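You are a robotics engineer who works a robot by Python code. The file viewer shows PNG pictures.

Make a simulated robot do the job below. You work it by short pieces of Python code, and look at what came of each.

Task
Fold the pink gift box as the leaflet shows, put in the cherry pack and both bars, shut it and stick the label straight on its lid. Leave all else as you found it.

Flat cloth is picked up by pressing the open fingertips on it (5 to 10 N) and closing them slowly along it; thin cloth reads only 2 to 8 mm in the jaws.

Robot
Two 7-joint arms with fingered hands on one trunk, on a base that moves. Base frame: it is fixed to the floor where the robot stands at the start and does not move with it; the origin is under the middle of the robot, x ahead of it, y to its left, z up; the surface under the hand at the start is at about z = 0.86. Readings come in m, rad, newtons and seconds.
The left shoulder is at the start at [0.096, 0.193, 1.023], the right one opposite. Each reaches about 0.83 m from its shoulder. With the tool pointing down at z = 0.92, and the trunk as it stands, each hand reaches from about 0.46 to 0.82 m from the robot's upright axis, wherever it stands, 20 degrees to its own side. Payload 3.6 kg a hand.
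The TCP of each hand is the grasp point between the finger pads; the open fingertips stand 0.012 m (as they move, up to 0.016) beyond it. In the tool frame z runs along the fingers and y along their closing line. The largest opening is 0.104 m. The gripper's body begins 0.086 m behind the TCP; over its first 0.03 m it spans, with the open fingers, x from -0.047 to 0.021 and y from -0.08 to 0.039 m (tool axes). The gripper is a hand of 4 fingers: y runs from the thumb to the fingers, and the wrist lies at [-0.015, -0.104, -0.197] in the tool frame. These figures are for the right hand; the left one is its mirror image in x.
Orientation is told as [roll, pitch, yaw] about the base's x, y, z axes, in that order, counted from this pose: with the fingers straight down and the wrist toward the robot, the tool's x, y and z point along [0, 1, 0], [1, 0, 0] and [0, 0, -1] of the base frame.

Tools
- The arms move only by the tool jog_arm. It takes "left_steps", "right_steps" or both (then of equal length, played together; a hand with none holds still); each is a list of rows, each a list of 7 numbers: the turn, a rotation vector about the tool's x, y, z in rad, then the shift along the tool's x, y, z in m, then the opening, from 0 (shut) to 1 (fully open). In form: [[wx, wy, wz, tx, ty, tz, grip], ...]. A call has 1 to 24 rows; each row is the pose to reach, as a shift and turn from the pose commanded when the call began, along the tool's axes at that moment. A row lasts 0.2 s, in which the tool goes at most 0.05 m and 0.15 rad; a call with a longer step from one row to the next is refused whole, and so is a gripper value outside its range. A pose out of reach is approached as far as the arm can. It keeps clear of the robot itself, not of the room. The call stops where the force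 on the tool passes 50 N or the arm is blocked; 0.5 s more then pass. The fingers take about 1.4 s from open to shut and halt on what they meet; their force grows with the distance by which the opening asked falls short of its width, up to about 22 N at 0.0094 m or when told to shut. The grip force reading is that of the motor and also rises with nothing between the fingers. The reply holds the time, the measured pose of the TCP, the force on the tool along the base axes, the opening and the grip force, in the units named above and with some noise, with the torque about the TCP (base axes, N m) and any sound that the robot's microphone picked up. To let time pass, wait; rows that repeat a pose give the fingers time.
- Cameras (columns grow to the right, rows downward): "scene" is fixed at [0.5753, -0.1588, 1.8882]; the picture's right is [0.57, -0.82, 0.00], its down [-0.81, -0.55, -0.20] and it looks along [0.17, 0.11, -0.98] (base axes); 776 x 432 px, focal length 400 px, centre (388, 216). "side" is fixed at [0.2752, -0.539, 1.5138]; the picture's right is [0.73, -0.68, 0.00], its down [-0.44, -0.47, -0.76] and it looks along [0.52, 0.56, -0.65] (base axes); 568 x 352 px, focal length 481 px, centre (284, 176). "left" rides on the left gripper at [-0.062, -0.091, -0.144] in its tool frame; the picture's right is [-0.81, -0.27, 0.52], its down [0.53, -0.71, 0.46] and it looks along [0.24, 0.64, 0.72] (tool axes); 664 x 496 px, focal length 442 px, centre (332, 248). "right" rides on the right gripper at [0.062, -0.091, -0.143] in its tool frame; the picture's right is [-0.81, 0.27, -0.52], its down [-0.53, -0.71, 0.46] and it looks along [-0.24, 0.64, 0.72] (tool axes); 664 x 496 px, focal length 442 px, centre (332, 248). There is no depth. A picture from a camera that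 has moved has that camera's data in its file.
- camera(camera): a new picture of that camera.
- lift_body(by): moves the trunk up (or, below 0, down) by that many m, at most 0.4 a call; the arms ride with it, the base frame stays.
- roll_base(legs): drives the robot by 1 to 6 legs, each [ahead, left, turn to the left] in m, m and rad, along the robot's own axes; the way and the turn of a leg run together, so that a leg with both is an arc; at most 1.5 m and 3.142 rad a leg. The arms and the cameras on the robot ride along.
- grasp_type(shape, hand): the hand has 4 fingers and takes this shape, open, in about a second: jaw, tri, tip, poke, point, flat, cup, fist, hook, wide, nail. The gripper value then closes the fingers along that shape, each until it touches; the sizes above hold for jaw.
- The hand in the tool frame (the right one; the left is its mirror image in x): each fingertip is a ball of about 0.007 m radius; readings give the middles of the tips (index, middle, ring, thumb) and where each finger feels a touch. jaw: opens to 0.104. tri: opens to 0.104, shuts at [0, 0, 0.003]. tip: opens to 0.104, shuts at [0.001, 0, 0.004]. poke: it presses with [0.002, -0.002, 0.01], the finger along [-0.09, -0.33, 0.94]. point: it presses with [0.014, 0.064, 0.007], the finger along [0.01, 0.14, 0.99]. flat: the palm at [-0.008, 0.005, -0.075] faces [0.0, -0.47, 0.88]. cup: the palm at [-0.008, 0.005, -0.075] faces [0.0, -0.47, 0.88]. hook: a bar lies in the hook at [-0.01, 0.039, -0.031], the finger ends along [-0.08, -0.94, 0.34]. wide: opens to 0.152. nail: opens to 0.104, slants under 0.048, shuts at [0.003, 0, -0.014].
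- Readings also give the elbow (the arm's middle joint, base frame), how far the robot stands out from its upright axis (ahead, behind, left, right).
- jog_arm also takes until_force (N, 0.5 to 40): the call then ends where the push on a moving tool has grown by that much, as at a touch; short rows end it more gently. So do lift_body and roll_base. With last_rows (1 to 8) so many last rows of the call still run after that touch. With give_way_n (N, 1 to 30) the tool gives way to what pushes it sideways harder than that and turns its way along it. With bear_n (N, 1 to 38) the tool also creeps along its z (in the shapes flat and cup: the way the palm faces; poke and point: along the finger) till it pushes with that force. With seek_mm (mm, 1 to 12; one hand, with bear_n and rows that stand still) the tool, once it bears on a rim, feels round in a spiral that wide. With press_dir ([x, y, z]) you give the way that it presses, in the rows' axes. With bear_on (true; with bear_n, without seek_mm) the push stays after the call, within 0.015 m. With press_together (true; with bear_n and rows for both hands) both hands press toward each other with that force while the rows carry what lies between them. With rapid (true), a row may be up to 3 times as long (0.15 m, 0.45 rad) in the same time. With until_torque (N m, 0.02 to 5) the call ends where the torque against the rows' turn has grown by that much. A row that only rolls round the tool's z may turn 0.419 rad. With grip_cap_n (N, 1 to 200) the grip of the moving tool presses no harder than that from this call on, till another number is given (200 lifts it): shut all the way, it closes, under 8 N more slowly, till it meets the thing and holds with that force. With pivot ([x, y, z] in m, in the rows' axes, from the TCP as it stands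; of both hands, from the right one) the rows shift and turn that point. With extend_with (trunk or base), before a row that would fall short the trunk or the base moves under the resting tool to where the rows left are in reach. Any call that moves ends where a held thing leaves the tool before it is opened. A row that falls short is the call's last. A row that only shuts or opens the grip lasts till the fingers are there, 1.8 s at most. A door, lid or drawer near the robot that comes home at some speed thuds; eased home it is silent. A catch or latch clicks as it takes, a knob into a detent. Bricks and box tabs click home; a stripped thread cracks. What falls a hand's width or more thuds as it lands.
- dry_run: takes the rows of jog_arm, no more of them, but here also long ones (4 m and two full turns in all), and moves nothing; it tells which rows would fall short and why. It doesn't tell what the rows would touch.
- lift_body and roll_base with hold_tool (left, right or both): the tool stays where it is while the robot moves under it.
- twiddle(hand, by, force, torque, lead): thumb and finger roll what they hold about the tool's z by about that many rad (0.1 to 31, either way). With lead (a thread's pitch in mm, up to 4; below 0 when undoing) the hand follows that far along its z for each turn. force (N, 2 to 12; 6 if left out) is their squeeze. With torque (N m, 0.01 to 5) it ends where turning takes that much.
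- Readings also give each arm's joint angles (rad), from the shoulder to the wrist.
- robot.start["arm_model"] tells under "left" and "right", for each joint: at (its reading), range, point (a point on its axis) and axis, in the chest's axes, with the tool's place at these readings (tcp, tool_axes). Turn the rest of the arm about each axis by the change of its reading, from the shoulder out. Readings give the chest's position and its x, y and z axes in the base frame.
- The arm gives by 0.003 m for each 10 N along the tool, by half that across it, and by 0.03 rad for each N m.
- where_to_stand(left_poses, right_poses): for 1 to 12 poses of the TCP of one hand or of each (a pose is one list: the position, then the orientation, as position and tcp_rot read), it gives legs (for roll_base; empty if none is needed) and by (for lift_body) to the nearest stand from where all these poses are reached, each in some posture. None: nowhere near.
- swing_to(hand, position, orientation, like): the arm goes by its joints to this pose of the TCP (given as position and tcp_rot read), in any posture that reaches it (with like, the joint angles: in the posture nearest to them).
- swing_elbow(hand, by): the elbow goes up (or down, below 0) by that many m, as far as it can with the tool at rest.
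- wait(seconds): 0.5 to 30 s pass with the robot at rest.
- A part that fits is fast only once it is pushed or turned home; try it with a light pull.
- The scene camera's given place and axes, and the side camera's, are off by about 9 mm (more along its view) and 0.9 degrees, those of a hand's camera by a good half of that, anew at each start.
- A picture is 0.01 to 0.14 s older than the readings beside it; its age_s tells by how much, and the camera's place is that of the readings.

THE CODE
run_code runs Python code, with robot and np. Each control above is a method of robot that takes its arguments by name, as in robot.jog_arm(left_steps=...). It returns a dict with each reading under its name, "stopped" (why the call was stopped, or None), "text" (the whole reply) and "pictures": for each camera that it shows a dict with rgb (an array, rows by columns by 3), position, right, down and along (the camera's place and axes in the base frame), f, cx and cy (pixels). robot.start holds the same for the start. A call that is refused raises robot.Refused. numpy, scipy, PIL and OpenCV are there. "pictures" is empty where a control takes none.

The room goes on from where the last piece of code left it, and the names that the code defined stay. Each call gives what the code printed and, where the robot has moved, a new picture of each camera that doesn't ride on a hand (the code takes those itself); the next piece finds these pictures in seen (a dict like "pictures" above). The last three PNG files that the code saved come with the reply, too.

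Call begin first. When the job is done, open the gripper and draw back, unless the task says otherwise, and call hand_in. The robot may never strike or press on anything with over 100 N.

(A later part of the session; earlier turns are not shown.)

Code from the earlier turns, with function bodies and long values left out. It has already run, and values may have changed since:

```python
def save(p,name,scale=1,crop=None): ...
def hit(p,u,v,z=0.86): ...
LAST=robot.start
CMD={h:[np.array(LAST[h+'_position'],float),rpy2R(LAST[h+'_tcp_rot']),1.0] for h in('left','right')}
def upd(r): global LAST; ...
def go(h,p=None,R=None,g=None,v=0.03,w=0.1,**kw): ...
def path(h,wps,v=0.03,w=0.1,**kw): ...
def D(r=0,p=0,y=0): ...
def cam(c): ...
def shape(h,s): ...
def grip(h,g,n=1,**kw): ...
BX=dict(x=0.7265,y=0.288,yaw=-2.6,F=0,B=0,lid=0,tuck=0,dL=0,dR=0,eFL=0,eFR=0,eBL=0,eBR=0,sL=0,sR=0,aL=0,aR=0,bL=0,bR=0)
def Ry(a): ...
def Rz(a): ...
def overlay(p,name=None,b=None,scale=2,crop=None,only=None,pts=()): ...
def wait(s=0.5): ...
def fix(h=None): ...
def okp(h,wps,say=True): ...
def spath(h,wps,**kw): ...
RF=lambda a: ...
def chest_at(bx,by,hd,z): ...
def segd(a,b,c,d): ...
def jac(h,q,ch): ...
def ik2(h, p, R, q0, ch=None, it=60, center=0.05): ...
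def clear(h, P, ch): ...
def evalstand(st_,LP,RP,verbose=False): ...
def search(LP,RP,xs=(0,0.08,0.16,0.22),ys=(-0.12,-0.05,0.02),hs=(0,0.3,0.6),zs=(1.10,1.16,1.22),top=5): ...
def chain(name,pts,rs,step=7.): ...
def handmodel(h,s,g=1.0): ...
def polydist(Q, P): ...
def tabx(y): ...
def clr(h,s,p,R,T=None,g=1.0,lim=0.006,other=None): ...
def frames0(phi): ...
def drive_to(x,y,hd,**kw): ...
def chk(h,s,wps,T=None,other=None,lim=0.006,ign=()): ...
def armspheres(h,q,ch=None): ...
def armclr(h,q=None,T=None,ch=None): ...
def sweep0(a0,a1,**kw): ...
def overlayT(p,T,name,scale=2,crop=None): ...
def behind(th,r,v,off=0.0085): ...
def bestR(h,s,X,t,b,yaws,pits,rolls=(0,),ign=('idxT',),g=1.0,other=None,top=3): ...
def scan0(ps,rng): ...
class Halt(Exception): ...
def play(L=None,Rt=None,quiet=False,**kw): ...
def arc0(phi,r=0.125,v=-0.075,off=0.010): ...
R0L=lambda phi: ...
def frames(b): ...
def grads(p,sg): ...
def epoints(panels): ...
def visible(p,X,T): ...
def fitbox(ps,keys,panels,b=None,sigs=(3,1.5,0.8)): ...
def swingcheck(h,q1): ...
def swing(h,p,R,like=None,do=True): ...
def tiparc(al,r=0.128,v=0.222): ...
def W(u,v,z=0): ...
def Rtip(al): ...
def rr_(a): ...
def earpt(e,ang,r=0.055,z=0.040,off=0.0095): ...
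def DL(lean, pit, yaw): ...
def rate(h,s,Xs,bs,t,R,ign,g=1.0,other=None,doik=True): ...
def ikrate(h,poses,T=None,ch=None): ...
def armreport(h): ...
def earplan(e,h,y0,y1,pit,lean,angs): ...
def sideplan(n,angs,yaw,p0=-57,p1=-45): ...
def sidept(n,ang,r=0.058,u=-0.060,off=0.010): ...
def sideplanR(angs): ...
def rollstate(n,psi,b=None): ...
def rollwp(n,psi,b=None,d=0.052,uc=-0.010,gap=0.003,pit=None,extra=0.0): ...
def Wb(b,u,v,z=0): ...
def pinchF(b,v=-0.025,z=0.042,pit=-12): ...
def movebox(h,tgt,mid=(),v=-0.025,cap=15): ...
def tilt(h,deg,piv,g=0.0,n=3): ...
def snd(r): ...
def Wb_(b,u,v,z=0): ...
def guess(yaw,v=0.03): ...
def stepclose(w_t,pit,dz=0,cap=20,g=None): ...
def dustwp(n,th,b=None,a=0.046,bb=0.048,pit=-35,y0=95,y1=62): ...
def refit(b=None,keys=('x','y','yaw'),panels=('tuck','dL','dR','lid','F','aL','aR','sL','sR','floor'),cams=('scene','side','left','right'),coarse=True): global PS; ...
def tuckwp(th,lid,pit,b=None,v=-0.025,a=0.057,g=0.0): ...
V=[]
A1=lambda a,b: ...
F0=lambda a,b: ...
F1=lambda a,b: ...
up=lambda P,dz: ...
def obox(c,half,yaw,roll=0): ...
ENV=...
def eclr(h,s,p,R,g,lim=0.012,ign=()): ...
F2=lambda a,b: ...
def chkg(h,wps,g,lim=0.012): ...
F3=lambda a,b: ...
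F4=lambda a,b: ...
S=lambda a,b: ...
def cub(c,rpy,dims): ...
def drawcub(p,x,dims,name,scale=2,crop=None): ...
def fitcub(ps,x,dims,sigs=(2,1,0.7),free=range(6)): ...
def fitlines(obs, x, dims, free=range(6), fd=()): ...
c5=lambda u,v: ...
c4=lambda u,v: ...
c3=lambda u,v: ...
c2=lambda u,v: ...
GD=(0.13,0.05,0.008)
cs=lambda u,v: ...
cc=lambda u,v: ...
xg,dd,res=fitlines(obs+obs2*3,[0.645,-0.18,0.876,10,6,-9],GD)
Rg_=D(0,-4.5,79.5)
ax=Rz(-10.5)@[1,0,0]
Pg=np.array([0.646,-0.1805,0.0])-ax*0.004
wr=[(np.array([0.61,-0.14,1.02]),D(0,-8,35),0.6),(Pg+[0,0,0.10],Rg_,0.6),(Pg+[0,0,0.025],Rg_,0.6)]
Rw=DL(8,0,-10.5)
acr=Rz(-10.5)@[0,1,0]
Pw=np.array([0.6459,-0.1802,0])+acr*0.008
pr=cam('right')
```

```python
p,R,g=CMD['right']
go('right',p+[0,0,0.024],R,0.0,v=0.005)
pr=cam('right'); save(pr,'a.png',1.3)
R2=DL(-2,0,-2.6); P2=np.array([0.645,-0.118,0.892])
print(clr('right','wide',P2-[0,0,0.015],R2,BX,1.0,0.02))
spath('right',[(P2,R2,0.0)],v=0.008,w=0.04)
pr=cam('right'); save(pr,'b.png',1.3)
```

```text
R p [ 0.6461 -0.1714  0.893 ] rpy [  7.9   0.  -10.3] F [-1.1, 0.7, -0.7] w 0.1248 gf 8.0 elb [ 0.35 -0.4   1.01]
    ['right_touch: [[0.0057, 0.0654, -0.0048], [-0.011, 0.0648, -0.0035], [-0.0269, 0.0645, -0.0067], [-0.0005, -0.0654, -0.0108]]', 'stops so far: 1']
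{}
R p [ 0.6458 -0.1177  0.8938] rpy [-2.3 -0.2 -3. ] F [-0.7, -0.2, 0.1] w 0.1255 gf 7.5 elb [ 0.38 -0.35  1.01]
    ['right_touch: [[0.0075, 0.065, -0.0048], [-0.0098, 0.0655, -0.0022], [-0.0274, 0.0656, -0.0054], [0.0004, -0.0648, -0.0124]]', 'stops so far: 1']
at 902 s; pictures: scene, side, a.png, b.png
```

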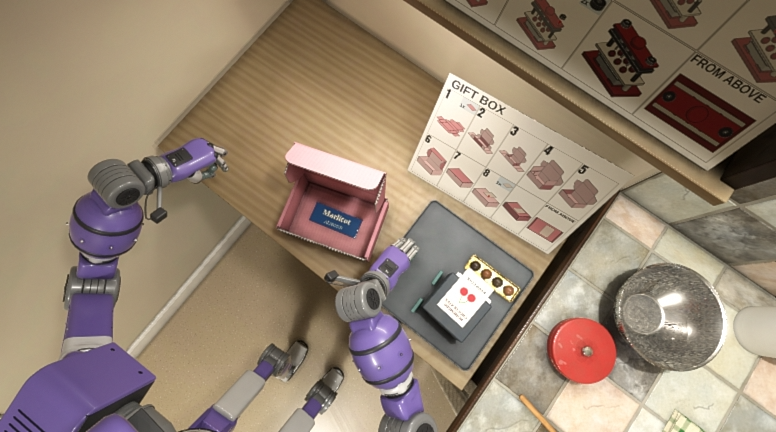

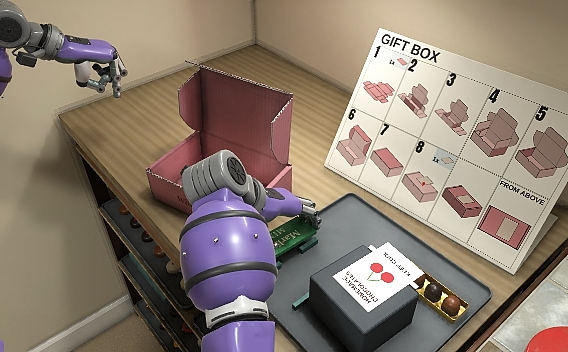

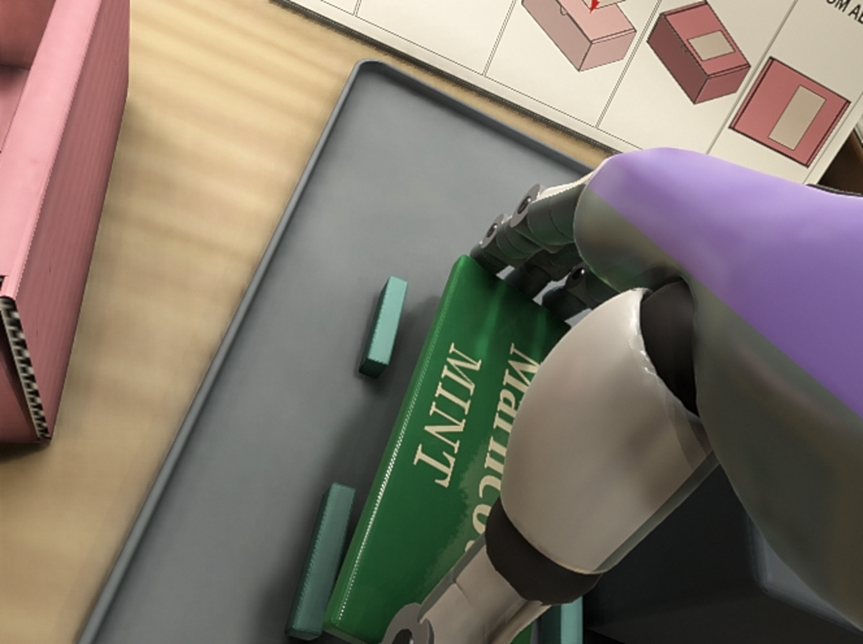

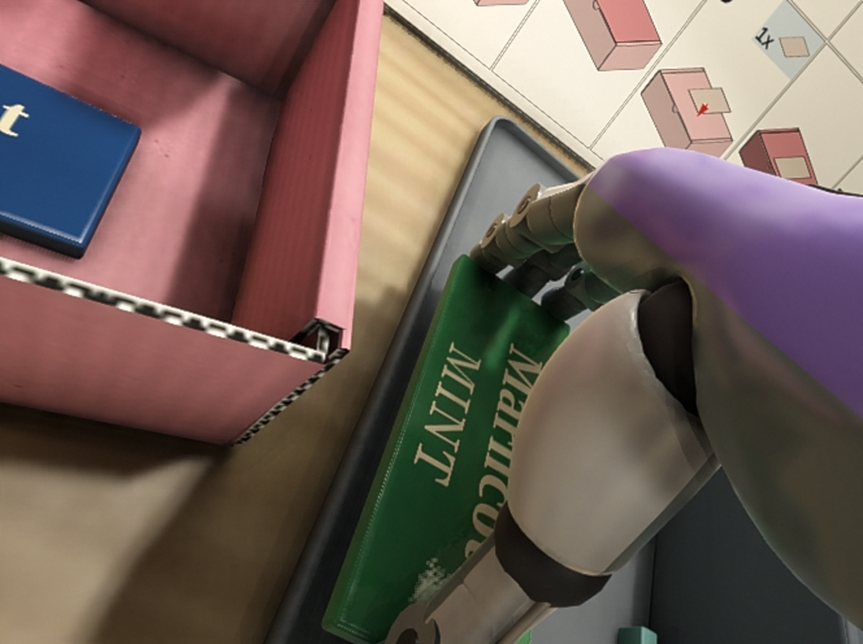

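```python
for u,v in [(481,140),(400,340),(277,625)]: print('rim outer',hit(pr,u/1.3,v/1.3,0.876).round(4),hit(pr,u/1.3,v/1.3,0.872).round(4))
for u,v in [(457,260),(390,450),(324,628)]: print('bar left',hit(pr,u/1.3,v/1.3,0.897).round(4),hit(pr,u/1.3,v/1.3,0.902).round(4))
print(pr['position'])
save(pr,'a.png',4,(200,170,420,400))
```

```text
rim outer [ 0.8134 -0.1052  0.876 ] [ 0.82   -0.1068  0.872 ]
rim outer [ 0.6769 -0.0997  0.876 ] [ 0.68   -0.1012  0.872 ]
rim outer [ 0.5807 -0.0941  0.876 ] [ 0.5814 -0.0954  0.872 ]
bar left [ 0.7054 -0.1025  0.897 ] [ 0.6999 -0.1003  0.902 ]
bar left [ 0.6263 -0.0999  0.897 ] [ 0.6237 -0.0978  0.902 ]
bar left [ 0.5802 -0.0977  0.897 ] [ 0.5793 -0.0956  0.902 ]
[ 0.5564 -0.0428  1.0312]
at 902 s; pictures: a.png
```

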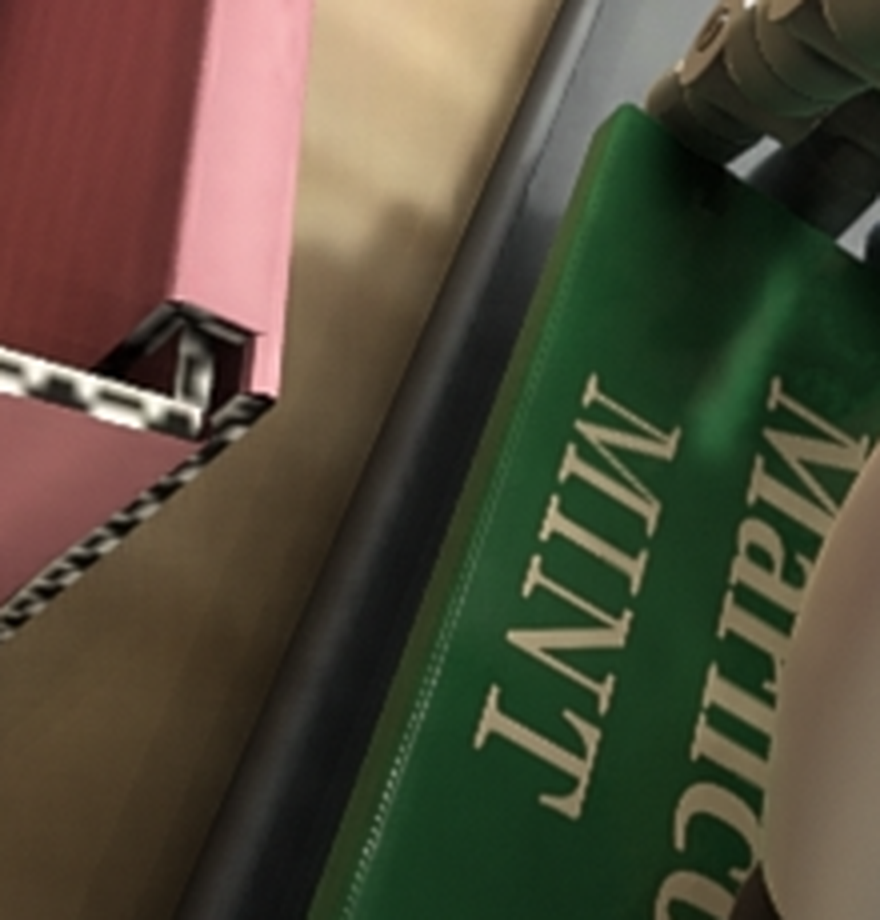

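```python
p8=V[8]
for nm,u,v in [('rim top',338,205),('rim top',205,465),('rim top',80,730),('rib3 L far',347,422),('rib3 L near',317,494),('rib3 R far',363,425),('rib4 L far',279,614),('rib4 L',243,700)]: print(nm,hit(p8,u/1.5,v/1.5,0.877).round(4))
for u,v in [(565,60),(450,320),(240,820)]: print('rim top now',hit(pr,200+u/4,170+v/4,0.877).round(4))
```

```text
rim top [ 0.825  -0.1083  0.877 ]
rim top [ 0.6686 -0.0993  0.877 ]
rim top [ 0.5787 -0.0968  0.877 ]
rib3 L far [ 0.7082 -0.1461  0.877 ]
rib3 L near [ 0.6724 -0.143   0.877 ]
rib3 R far [ 0.7098 -0.1533  0.877 ]
rib4 L far [ 0.6246 -0.1429  0.877 ]
rib4 L [ 0.5954 -0.1401  0.877 ]
rim top now [ 0.7329 -0.103   0.877 ]
rim top now [ 0.6835 -0.0997  0.877 ]
rim top now [ 0.6184 -0.0964  0.877 ]
at 902 s; pictures: none, as the robot has not moved
```

```python
R3=DL(-2,0,-18.5); Cb=np.array([0.645,-0.1225,0]); P3=Cb+Rz(-18.5)@[0,0.008,0]; P3[2]=0.892
print(clr('right','wide',P3-[0,0,0.018],R3,BX,1.0,0.02),eclr('right','wide',P3-[0,0,0.016],R3,1.0,0.012,ign=('green',)))
spath('right',[(P3,R3,0.0)],v=0.008,w=0.04,quiet=True)
go('right',P3-[0,0,0.024],R3,0.0,v=0.0015,until_force=1.5)
pr=cam('right'); save(pr,'a.png',1.3); print(LAST['right_fingertips'])
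```

```text
{'F:th': 20, 'eFR:th': 20, 'sR:th': 19} {'rimL:thT': 9, 'rib3:midT': 11}
R p [ 0.6478 -0.1157  0.88  ] rpy [ -2.   -0.3 -18.2] F [0.5, -0.6, -0.4] w 0.1245 gf 8.1 elb [ 0.39 -0.32  1.  ]
    ['right_touch: [[0.0075, 0.0648, -0.005], [-0.0118, 0.0655, -0.0013], [-0.0273, 0.0648, -0.0057], [0.0002, -0.0653, -0.0106]]', 'stops so far: 1', "stopped in row 10 (right hand): the force on the tool changed by as much as was asked; the commanded pose now lies on the row's line, as far along as the tool got"]
[[0.0072, 0.0697, -0.0044], [-0.0109, 0.0701, -0.002], [-0.0261, 0.0691, -0.0052], [0.0005, -0.072, -0.005]]
at 906 s; pictures: scene, side, a.png
```

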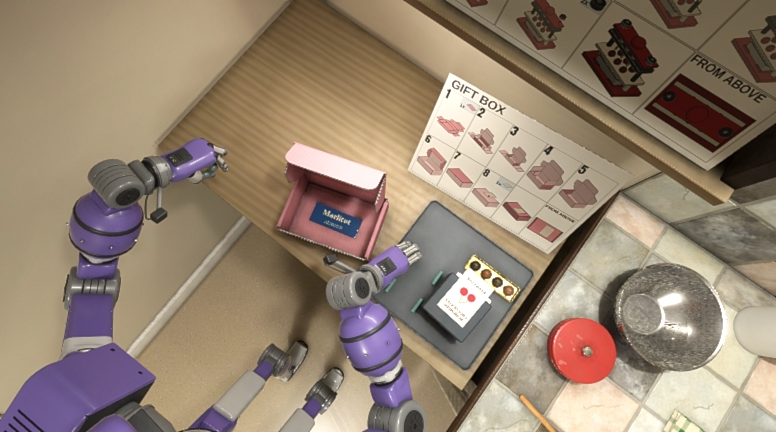

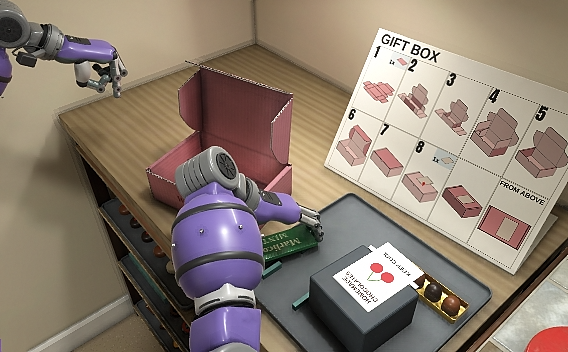

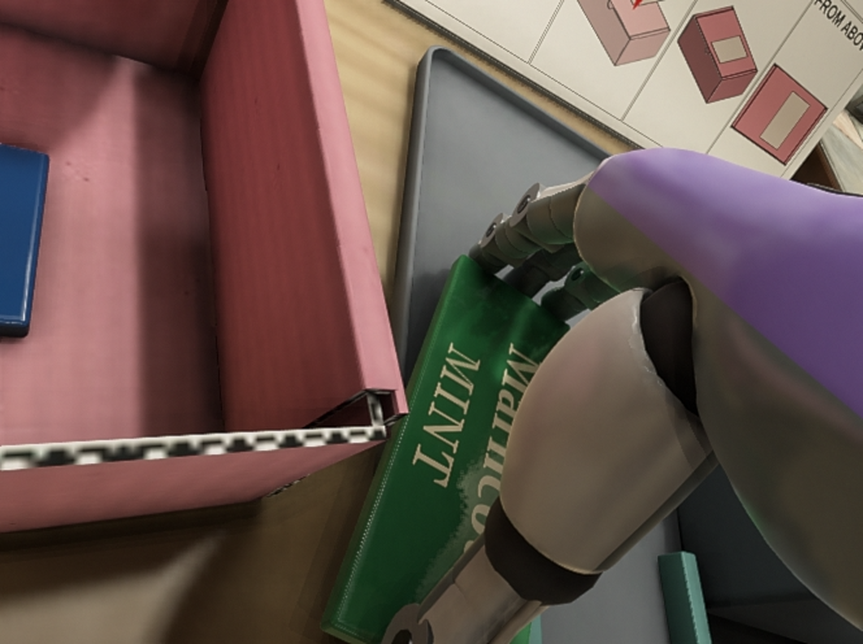

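```python
p,R,g=CMD['right']
for k in range(4):
    go('right',CMD['right'][0]-[0,0,0.0015],R,0.0,quiet=True); r=upd(robot.wait(seconds=0.5)); print(r['right_position'],r['right_mean force'],r['right_torque'])
    if r['right_mean force'][2]>1.2: break
grip('right',1.0,3); fix('right')
p,R,g=CMD['right']
go('right',p+[0,0,0.10],R,1.0,v=0.015); wait(0.5)
pr=cam('right'); save(pr,'a.png',1.3); V.append(pr)
```

```text
[0.6473, -0.1138, 0.8794] [1.02, -0.47, 0.9] [-0.01, -0.14, 0.01]
[0.6477, -0.114, 0.878] [1.3, -0.13, 2.38] [-0.17, -0.23, 0.07]
R p [ 0.6455 -0.1139  0.8775] rpy [ -1.9  -0.2 -18.3] F [0.4, 0.7, 0.0] w 0.1517 gf 0.0 elb [ 0.39 -0.32  1.  ]
    ['left_mean force: [0.14, -0.1, -0.01]', 'right_mean force: [0.11, 0.06, 0.88]', 'stops so far: 1']
R p [ 0.6456 -0.1131  0.978 ] rpy [ -1.9  -0.2 -18.3] F [-0.6, -0.3, -0.4] w 0.1517 gf 0.1 elb [ 0.42 -0.31  1.04]
    ['stops so far: 1']
at 913 s; pictures: scene, side, a.png
```

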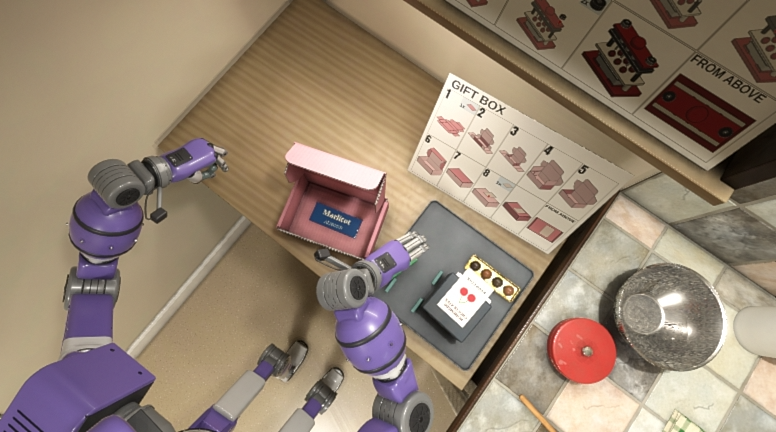

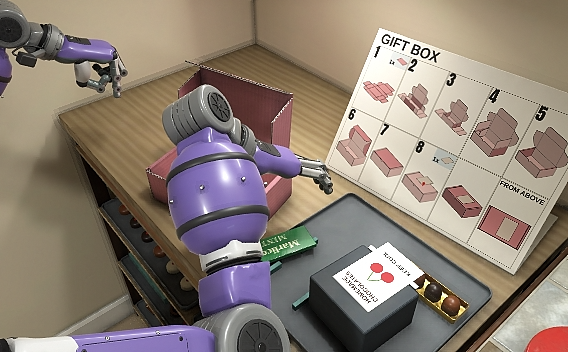

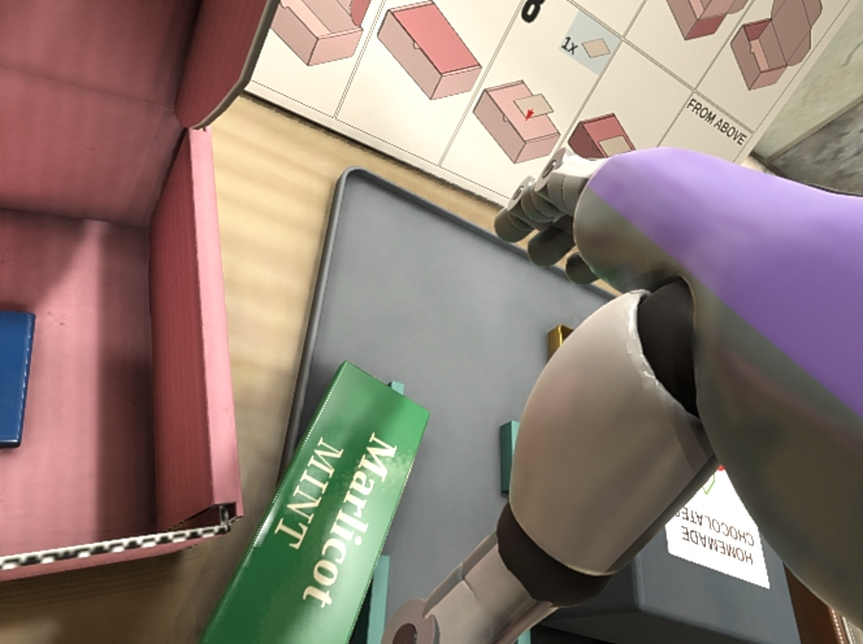

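```python
p,R,g=CMD['right']
spath('right',[(np.array([0.60,-0.10,1.01]),D(0,-8,5),1.0)],v=0.025,quiet=True)
shape('right','jaw')
P,R=pinchF(BX,-0.025)
w=[(P+[-0.01,-0.02,0.10],R,0.4),(P+[0,0,0.07],R,0.4)]
print(chk('right','jaw',w+[(P,R,0.4)])); spath('right',w,quiet=True)
movebox('right',dict(BX,x=0.667,y=0.097,yaw=17),v=-0.025,cap=15)
refit(guess(16,-0.025),('x','y','yaw','lid','tuck'))
sd,sc=PS[1],PS[0]
xg=np.array([0.645,-0.1225,0.8835,0,0,-18.5])
drawcub(sd,xg,GD,'a.png',7,(235,205,355,305)); drawcub(sc,xg,GD,'b.png',10,(360,235,440,315)); overlay(PS[3],'c.png',scale=1.3)
```

```text
{}
R p [0.5976 0.0211 0.9028] rpy [ -0.3 -11.7  15.1] F [0.3, -0.1, 0.1] w 0.0005 gf 15.1 elb [ 0.38 -0.29  0.99]
    ['left_mean force: [-0.1, 0.2, -0.03]', 'right_mean force: [0.05, 0.11, 0.16]', 'right_touch: [[0.0057, 0.0016, 0.0032], [-0.0098, -0.0002, 0.0026], [-0.0269, -0.0025, -0.001], [-0.0001, -0.0017, 0.0027]]', 'stops so far: 1']
R p [0.6007 0.0497 0.9027] rpy [ -0.3 -11.7  16.8] F [-0.3, -0.6, -0.2] w 0.0002 gf 14.8 elb [ 0.39 -0.27  1.  ]
    ['right_touch: [[0.0059, 0.0007, 0.003], [-0.0098, -0.0021, 0.0026], [-0.0257, -0.0042, -0.0017], [-0.0005, -0.0029, 0.0033]]', 'stops so far: 1']
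{'x': 0.676, 'y': 0.0835, 'yaw': 5.4, 'lid': -4.2, 'tuck': 65.0}
at 924 s; pictures: scene, side, a.png, b.png, c.png
```

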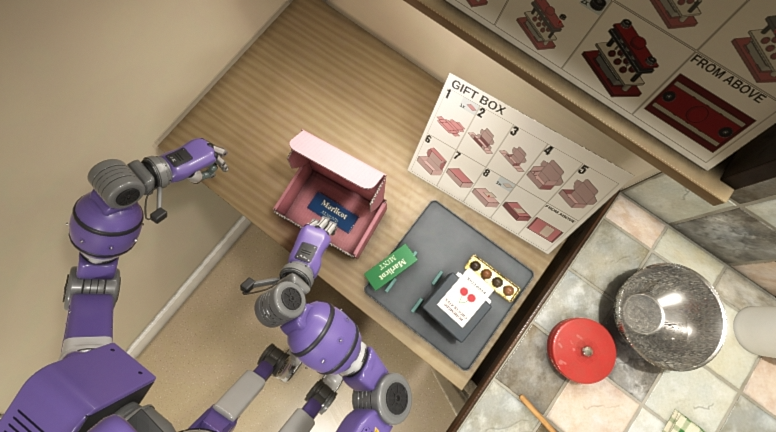

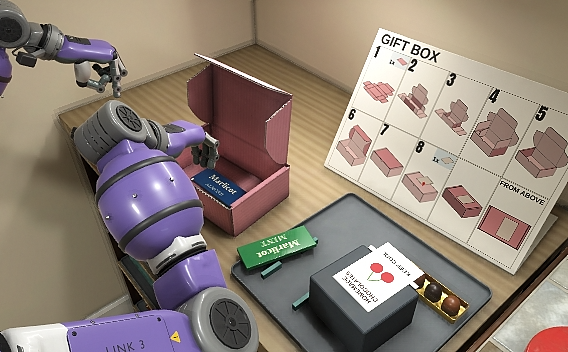

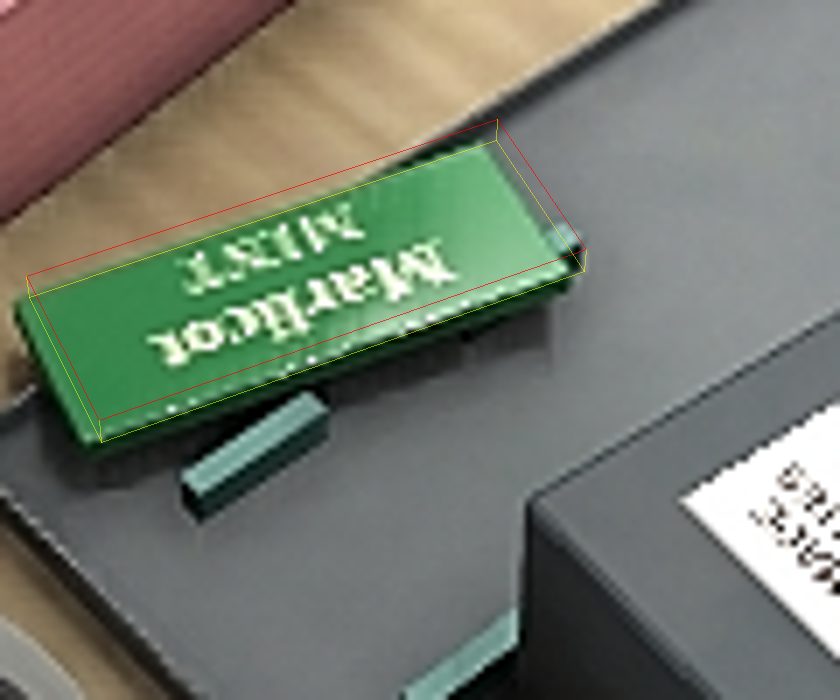

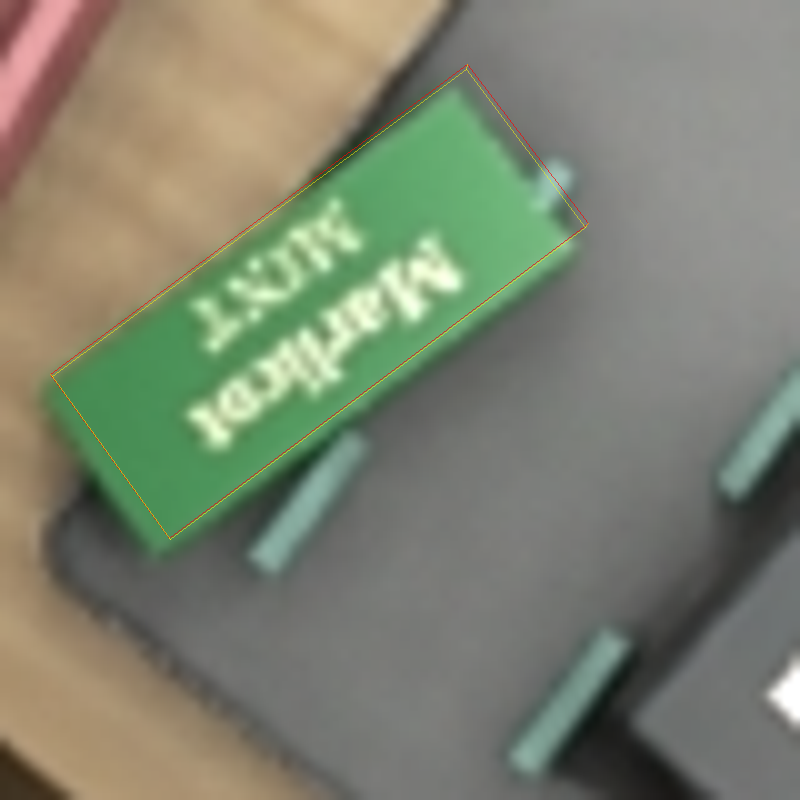

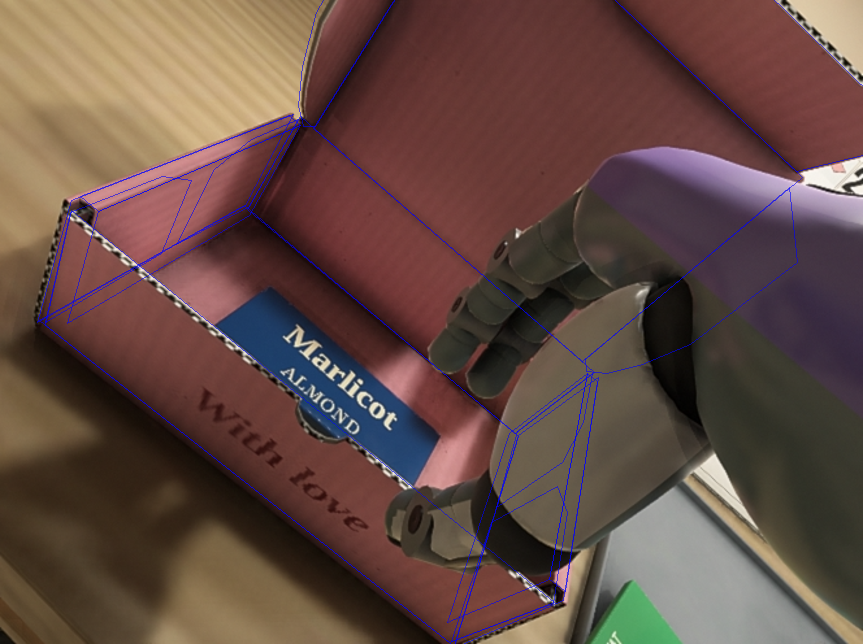

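```python
cs=lambda u,v:(235+u/7,205+v/7); cc=lambda u,v:(360+u/10,235+v/10); c13=lambda u,v:(u/1.3,v/1.3); p9=V[9]
obs=[(sd,0,1,*cs(470,147)),(sd,0,1,*cs(35,296)),(sd,0,3,*cs(495,152)),(sd,0,3,*cs(562,258)),(sd,5,6,*cs(20,330)),(sd,5,6,*cs(82,448)),(sd,6,7,*cs(105,455)),(sd,6,7,*cs(555,297)),
(sc,0,1,*cc(440,98)),(sc,0,1,*cc(60,380)),(sc,0,3,*cc(468,98)),(sc,0,3,*cc(572,238)),(sc,2,3,*cc(565,262)),(sc,2,3,*cc(178,548)),(sc,1,2,*cc(145,545)),(sc,1,2,*cc(50,415)),
(p9,4,5,*c13(340,368)),(p9,4,5,*c13(204,636)),(p9,0,3,*c13(352,364)),(p9,0,3,*c13(425,409)),(p9,2,3,*c13(428,424)),(p9,2,3,*c13(352,636))]
xg,dd,res=fitlines(obs,xg,GD); print(xg.round(4),res)
yw=xg[5]+90; Rg_=D(0,0,yw); ax=Rz(xg[5])@[1,0,0]
Pg=xg[:3]-ax*0.005-Rg_@[0,0,0.004]
print(Pg,eclr('right','jaw',Pg,Rg_,0.64,0.015,ign=('green',)),clr('right','jaw',Pg,Rg_,BX,0.64,0.02))
wr=[(np.array([0.60,-0.06,1.02]),D(0,-8,30),0.64),(Pg+[0,0,0.11],Rg_,0.64),(Pg+[0,0,0.03],Rg_,0.64)]
print(chk('right','jaw',wr,lim=0.012)); spath('right',wr,v=0.025); wait(0.5)
pr=cam('right'); V.append(pr); drawcub(pr,xg,GD,'r.png',2.5,(100,200,480,496)); print(LAST['right_joint angles'],armclr('right'))
```

```text
[  0.6397  -0.1226   0.8793  -2.9969  -0.5614 -19.061 ] [ 0.1 -0.3 -0.5  0.2 -0.2 -0.7 -0.   0.1 -0.  -0.4 -0.1 -0.1  0.8  0.9  0.3  0.5  1.   0.6  0.   0.3  0.8  0.5]
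[ 0.635  -0.1209  0.8833] {'tray:thT': 10, 'rimL:idxT': 13, 'rimL:mid2': 15, 'rimL:midT': 9, 'rimL:ring2': 14, 'rimL:ringT': 5, 'rib4:th2': 12, 'rib4:thT': 6} {'table:idxT': 12, 'table:mid2': 20, 'table:midT': 12, 'table:ringT': 16, 'table:thT': 13}
{}
R p [ 0.6378 -0.121   0.9133] rpy [-0.2  0.3 70.8] F [0.1, 1.2, 0.1] w 0.0661 gf 0.1 elb [ 0.39 -0.39  1.05]
    ['stops so far: 1']
[1.293, 0.522, -0.824, 1.555, 1.26, -1.292, -0.524] ('disp', 80)
at 929 s; pictures: scene, side, r.png
```

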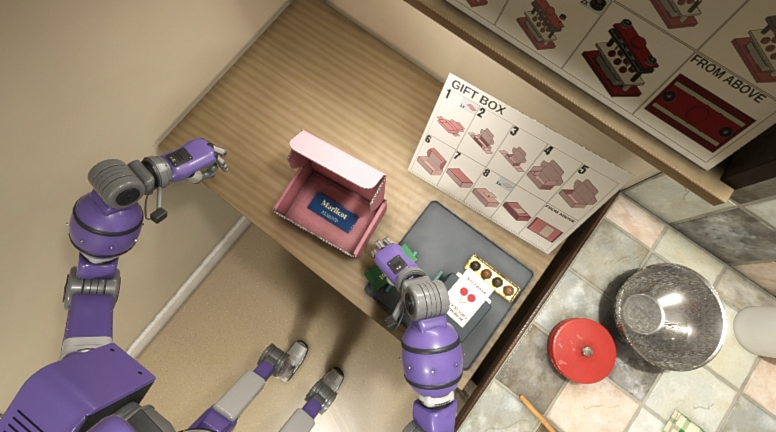

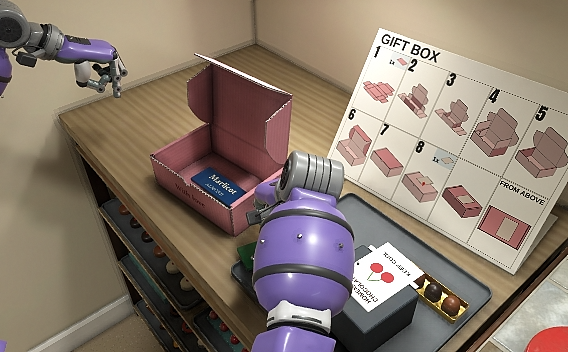

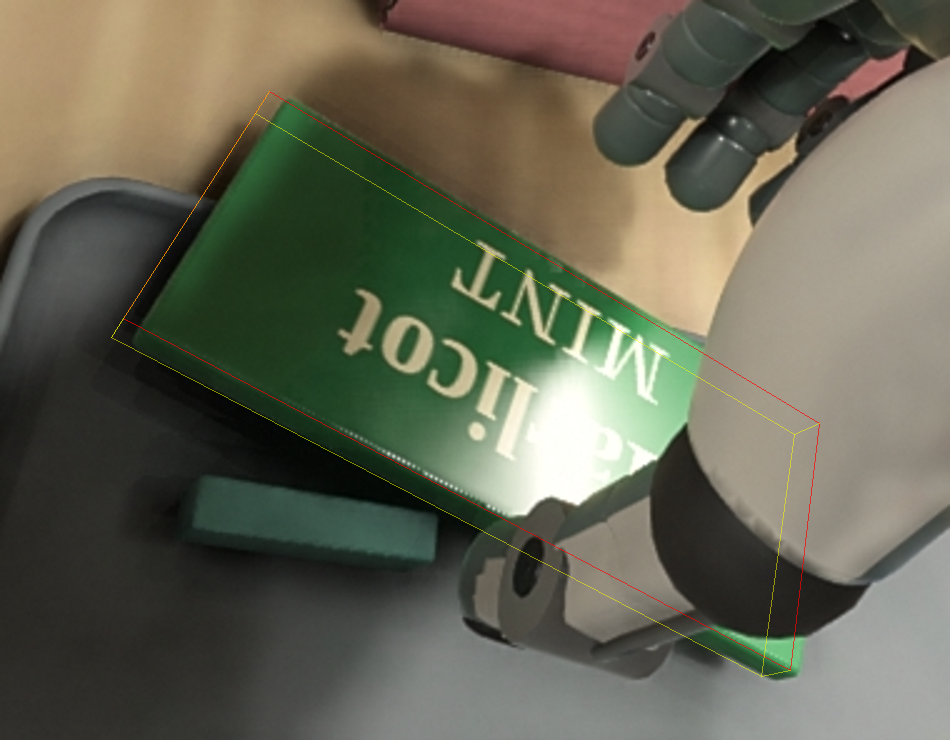

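```python
Pg=Pg+ax*0.004; Pg[2]=0.8835
go('right',Pg,Rg_,0.64,v=0.003,until_force=2.5)
grip('right',0.0,2,grip_cap_n=9); print(LAST['right_fingertips'])
p,R,g=CMD['right']
go('right',p+[0,0,0.012],R,0.0,v=0.004)
p1=cam('right'); 
r=upd(robot.wait(seconds=5)); print(r['right_mean force'],r['right_grip_width'],r['right_touch'],r['stopped'])
p2=cam('right')
save(p1,'a.png',2.5,(100,160,480,456)); save(p2,'b.png',2.5,(100,160,480,456))
```

```text
R p [ 0.6414 -0.1228  0.8842] rpy [-0.2  0.3 70.8] F [-0.6, 0.1, 0.0] w 0.0661 gf 0.0 elb [ 0.38 -0.38  1.03]
    ['stops so far: 1']
R p [ 0.64   -0.1212  0.8855] rpy [-0.2  0.2 70.8] F [0.4, 1.3, 0.4] w 0.0484 gf 9.1 elb [ 0.38 -0.38  1.03]
    ['left_mean force: [0.02, 0.0, 0.25]', 'right_mean force: [0.32, 0.48, 0.48]', 'right_touch: [[0.0059, 0.0211, 0.0037], [-0.0133, 0.0284, 0.0107], [-0.0274, 0.0193, 0.0015], [0.0004, -0.0317, 0.0027]]', 'stops so far: 1']
[[0.006, 0.0251, 0.0039], [-0.0112, 0.0299, 0.0031], [-0.028, 0.0244, -0.0003], [0.0011, -0.0384, 0.0024]]
R p [ 0.6402 -0.1227  0.8969] rpy [-0.1  0.3 70.8] F [0.6, -1.3, -1.1] w 0.0447 gf 8.8 elb [ 0.38 -0.38  1.04]
    ['right_touch: [[0.006, 0.0222, 0.0036], [-0.0109, 0.0219, 0.0035], [-0.0265, 0.0213, 0.0051], [-0.0012, -0.0305, 0.0033]]', 'stops so far: 1']
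[0.12, 0.02, -0.62] 0.044 [[0.0063, 0.0219, 0.0039], [-0.0099, 0.0214, 0.0042], [-0.0281, 0.021, 0.0073], [-0.0008, -0.0295, 0.0032]] None
at 939 s; pictures: scene, side, a.png, b.png
```

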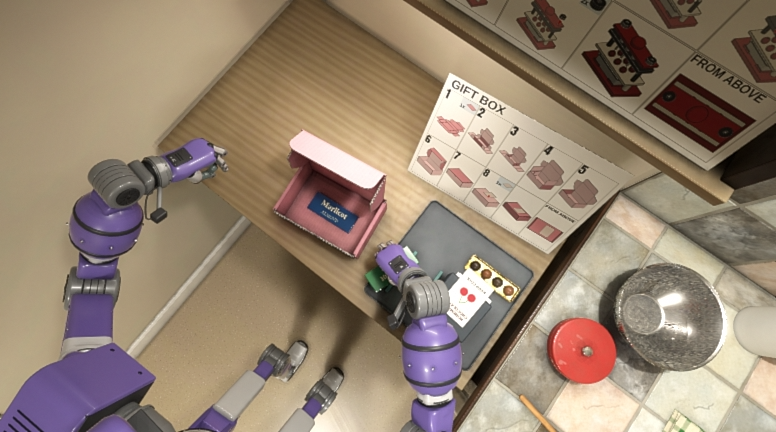

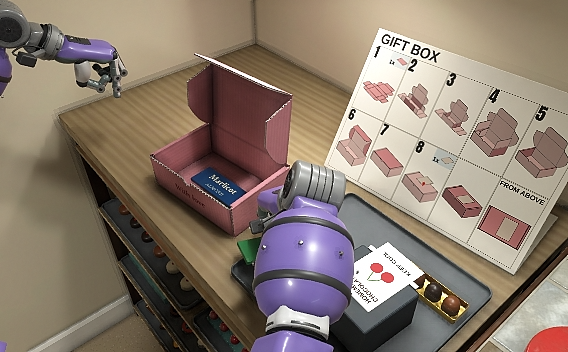

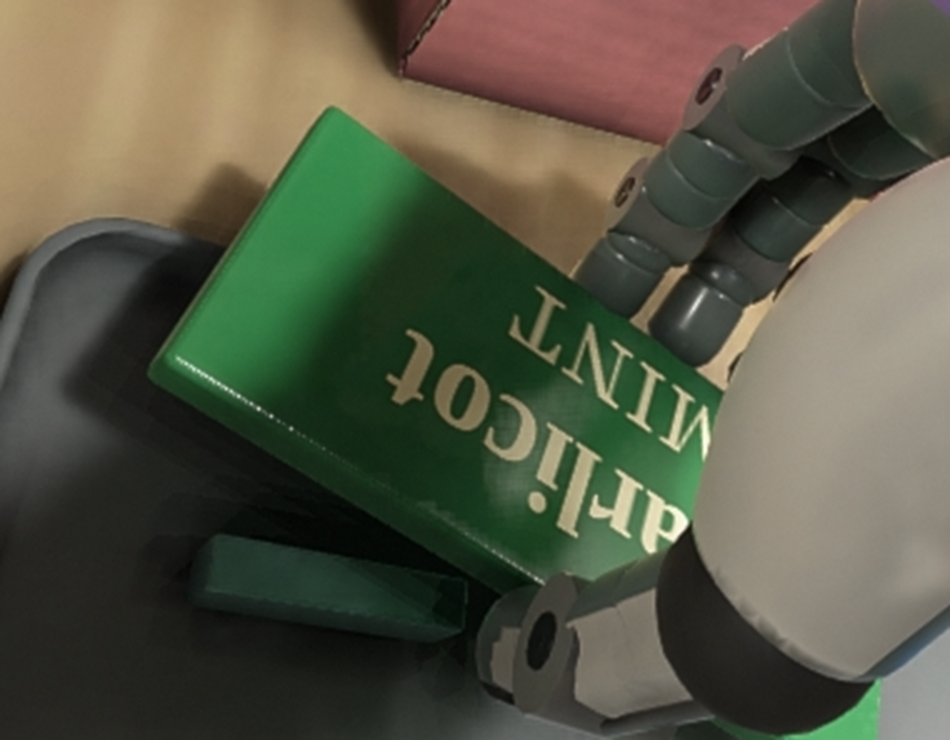

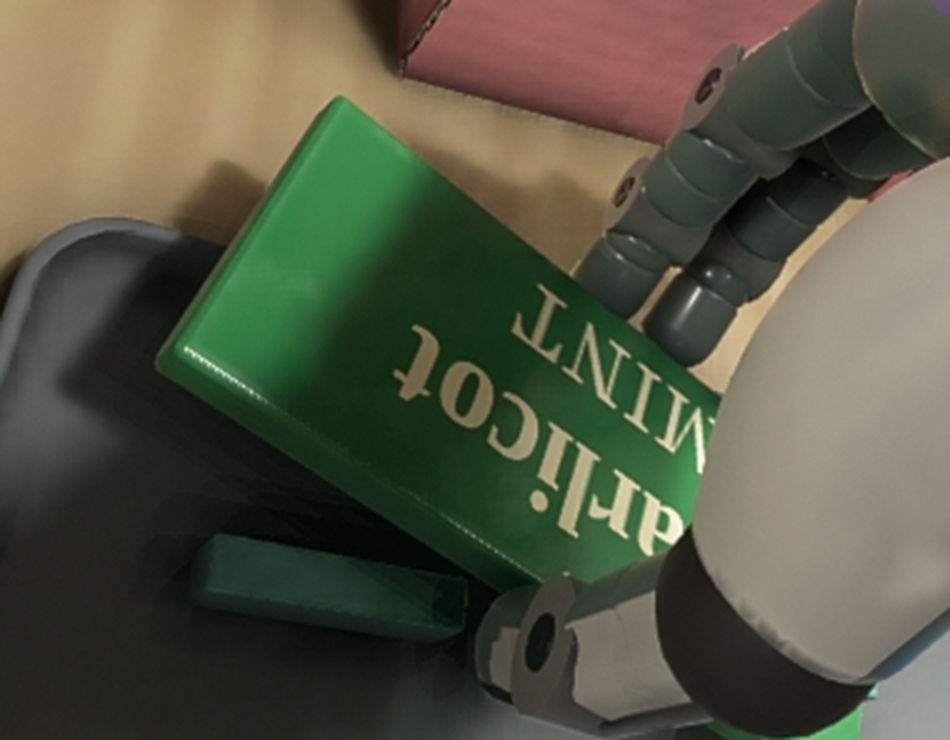

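```python
p,R,g=CMD['right']
Rn=DL(3,0,87.4); Pn=np.array([0.647,-0.1465,0])-Rn@[-0.003,-0.004,0]; Pn[2]=0.902
path('right',[(p+[0,0,0.006],R,0.0),(Pn,Rn,0.0),(Pn-[0,0,0.012],Rn,0.0)],v=0.008,w=0.08)
pr=cam('right'); save(pr,'a.png',2.5,(100,160,480,456))
for k in range(5):
    go('right',CMD['right'][0]-[0,0,0.0018],Rn,0.0,quiet=True,grip_cap_n=4 if k>=1 else 9); print(LAST['right_position'],LAST['right_contact_force'],LAST['right_grip_width'],LAST['right_grip_force'],LAST['right_touch'])
pr=cam('right'); save(pr,'b.png',2.5,(100,160,480,456))
```

```text
L p [0.5987 0.3117 1.0186] rpy [ -0.5 -12.  -11.9] F [-0.5, 0.4, -0.3] w 0.0001 gf 0.0 elb [0.23 0.37 1.02]
R p [ 0.6457 -0.1427  0.8909] rpy [ 3.3  0.4 87.3] F [-0.3, -0.4, 2.0] w 0.0243 gf 7.8 elb [ 0.41 -0.37  1.06]
    ['right_touch: [-, [-0.0149, 0.0141, 0.0106], -, [0.0004, -0.0109, 0.0033]]', 'stops so far: 1', 'stopped in row 7 (right hand): the held thing left the tool; the commanded pose is now the measured one']
Traceback (most recent call last):
  File "code180", line 3, in <module>
    path('right',[(p+[0,0,0.006],R,0.0),(Pn,Rn,0.0),(Pn-[0,0,0.012],Rn,0.0)],v=0.008,w=0.08)
    ~~~~^^^^^^^^^^^^^^^^^^^^^^^^^^^^^^^^^^^^^^^^^^^^^^^^^^^^^^^^^^^^^^^^^^^^^^^^^^^^^^^^^^^^
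  File "code4", line 57, in path
    return play(ps,None,**kw) if h=='left' else play(None,ps,**kw)
                                                ~~~~^^^^^^^^^^^^^^
  File "code55", line 21, in play
    if bad: st(r);raise Halt('move cut short')
                  ^^^^^^^^^^^^^^^^^^^^^^^^^^^^
Halt: move cut short
at 941 s; pictures: scene, side
```

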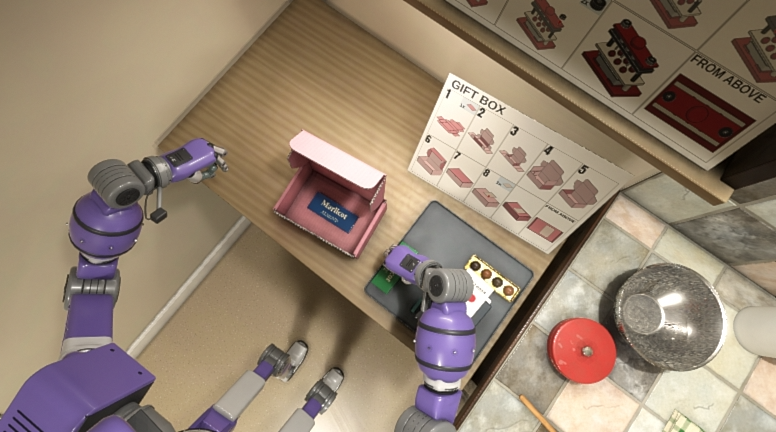

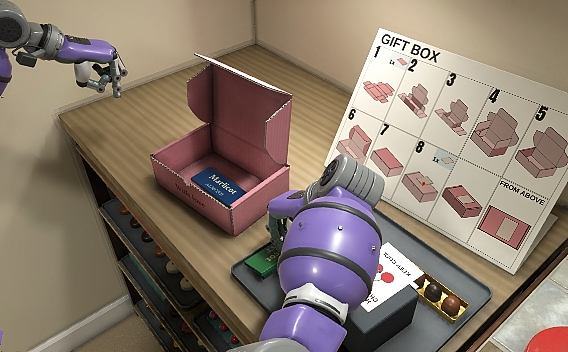

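```python
pr=cam('right'); save(pr,'a.png',2.5,(100,160,480,456)); print(LAST['right_fingertips'],CMD['right'][2])
p,R,g=CMD['right']
grip('right',0.62,2); fix('right')
p,R,g=CMD['right']
go('right',p+[0,0,0.05],R,0.62,v=0.01); wait(0.5)
pr=cam('right'); V.append(pr); save(pr,'b.png',2.5,(100,200,480,496)); print(len(V))
```

```text
[[0.006, 0.0087, 0.0014], [-0.012, 0.0162, 0.0032], [-0.0269, 0.019, -0.0004], [0.0011, -0.0172, 0.0013]] 0.0
R p [ 0.6458 -0.1426  0.8892] rpy [ 3.3  0.5 87.2] F [-0.6, 0.0, 0.5] w 0.0651 gf 0.0 elb [ 0.41 -0.37  1.06]
    ['left_mean force: [0.26, 0.1, -0.01]', 'right_mean force: [-0.07, 0.09, 0.89]', 'stops so far: 1']
R p [ 0.6476 -0.1433  0.9394] rpy [ 3.3  0.5 87.2] F [0.3, 0.7, 0.1] w 0.0651 gf 0.1 elb [ 0.41 -0.37  1.08]
    ['stops so far: 1']
12
at 945 s; pictures: scene, side, a.png, b.png
```

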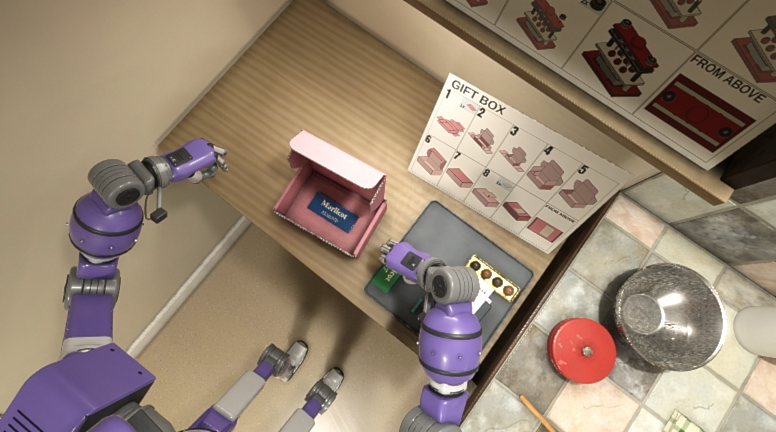

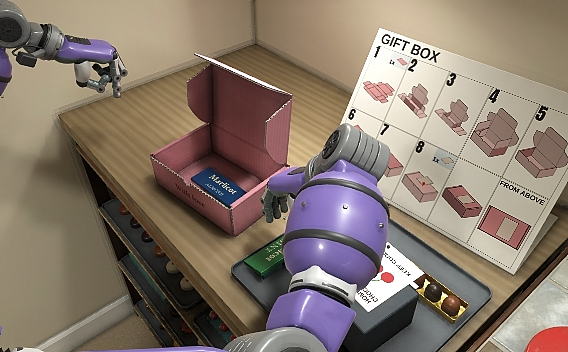

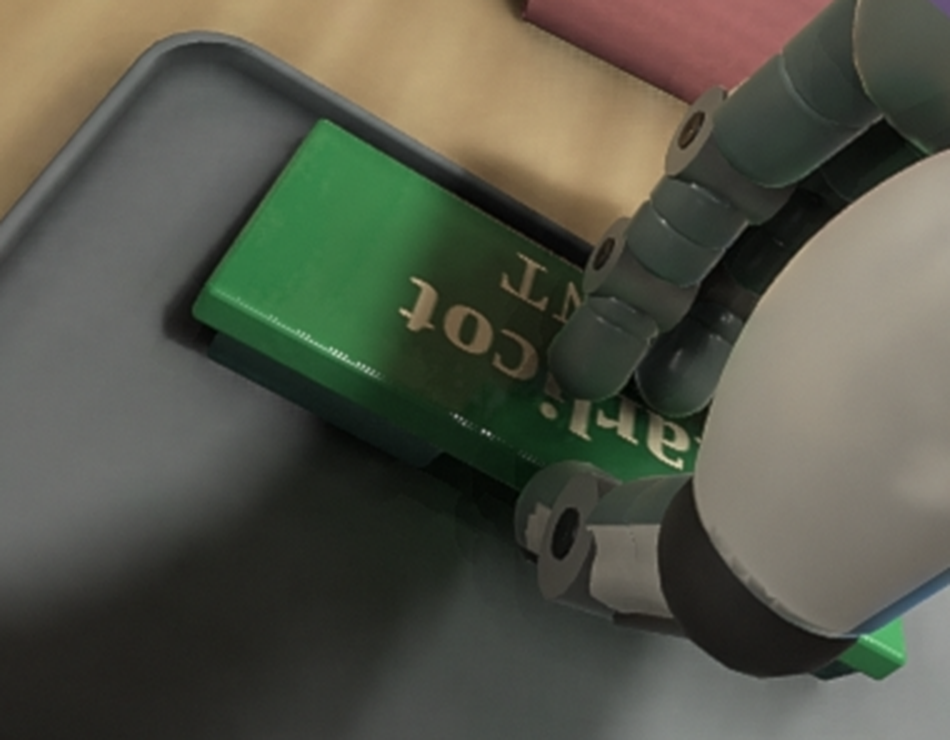

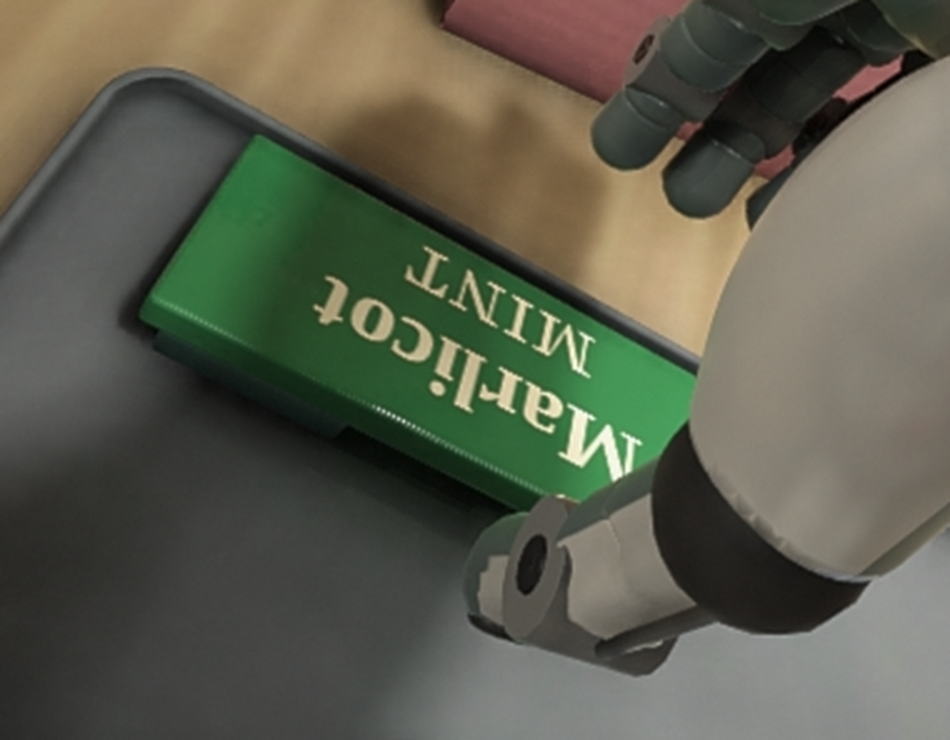

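```python
spath('right',[(np.array([0.64,-0.14,1.02]),D(0,0,80),0.62),(np.array([0.61,-0.10,1.03]),D(0,-8,25),0.8),(W(-0.09,-0.03,0.14),D(0,-12,15),0.8)],v=0.03); wait(0.5)
sd=cam('side'); sc=cam('scene')
xg=np.array([0.643,-0.128,0.876,-20,0,-2.6])
drawcub(sd,xg,GD,'a.png',7,(235,205,355,305)); drawcub(sc,xg,GD,'b.png',10,(360,235,440,315)); drawcub(V[11],xg,GD,'c.png',2.5,(100,200,480,496))
```

```text
R p [0.5897 0.0448 1.0027] rpy [  0.  -11.9  15.1] F [-0.2, -0.4, 0.3] w 0.0854 gf 0.1 elb [ 0.42 -0.26  1.04]
    ['stops so far: 1']
at 950 s; pictures: scene, side, a.png, b.png, c.png
```

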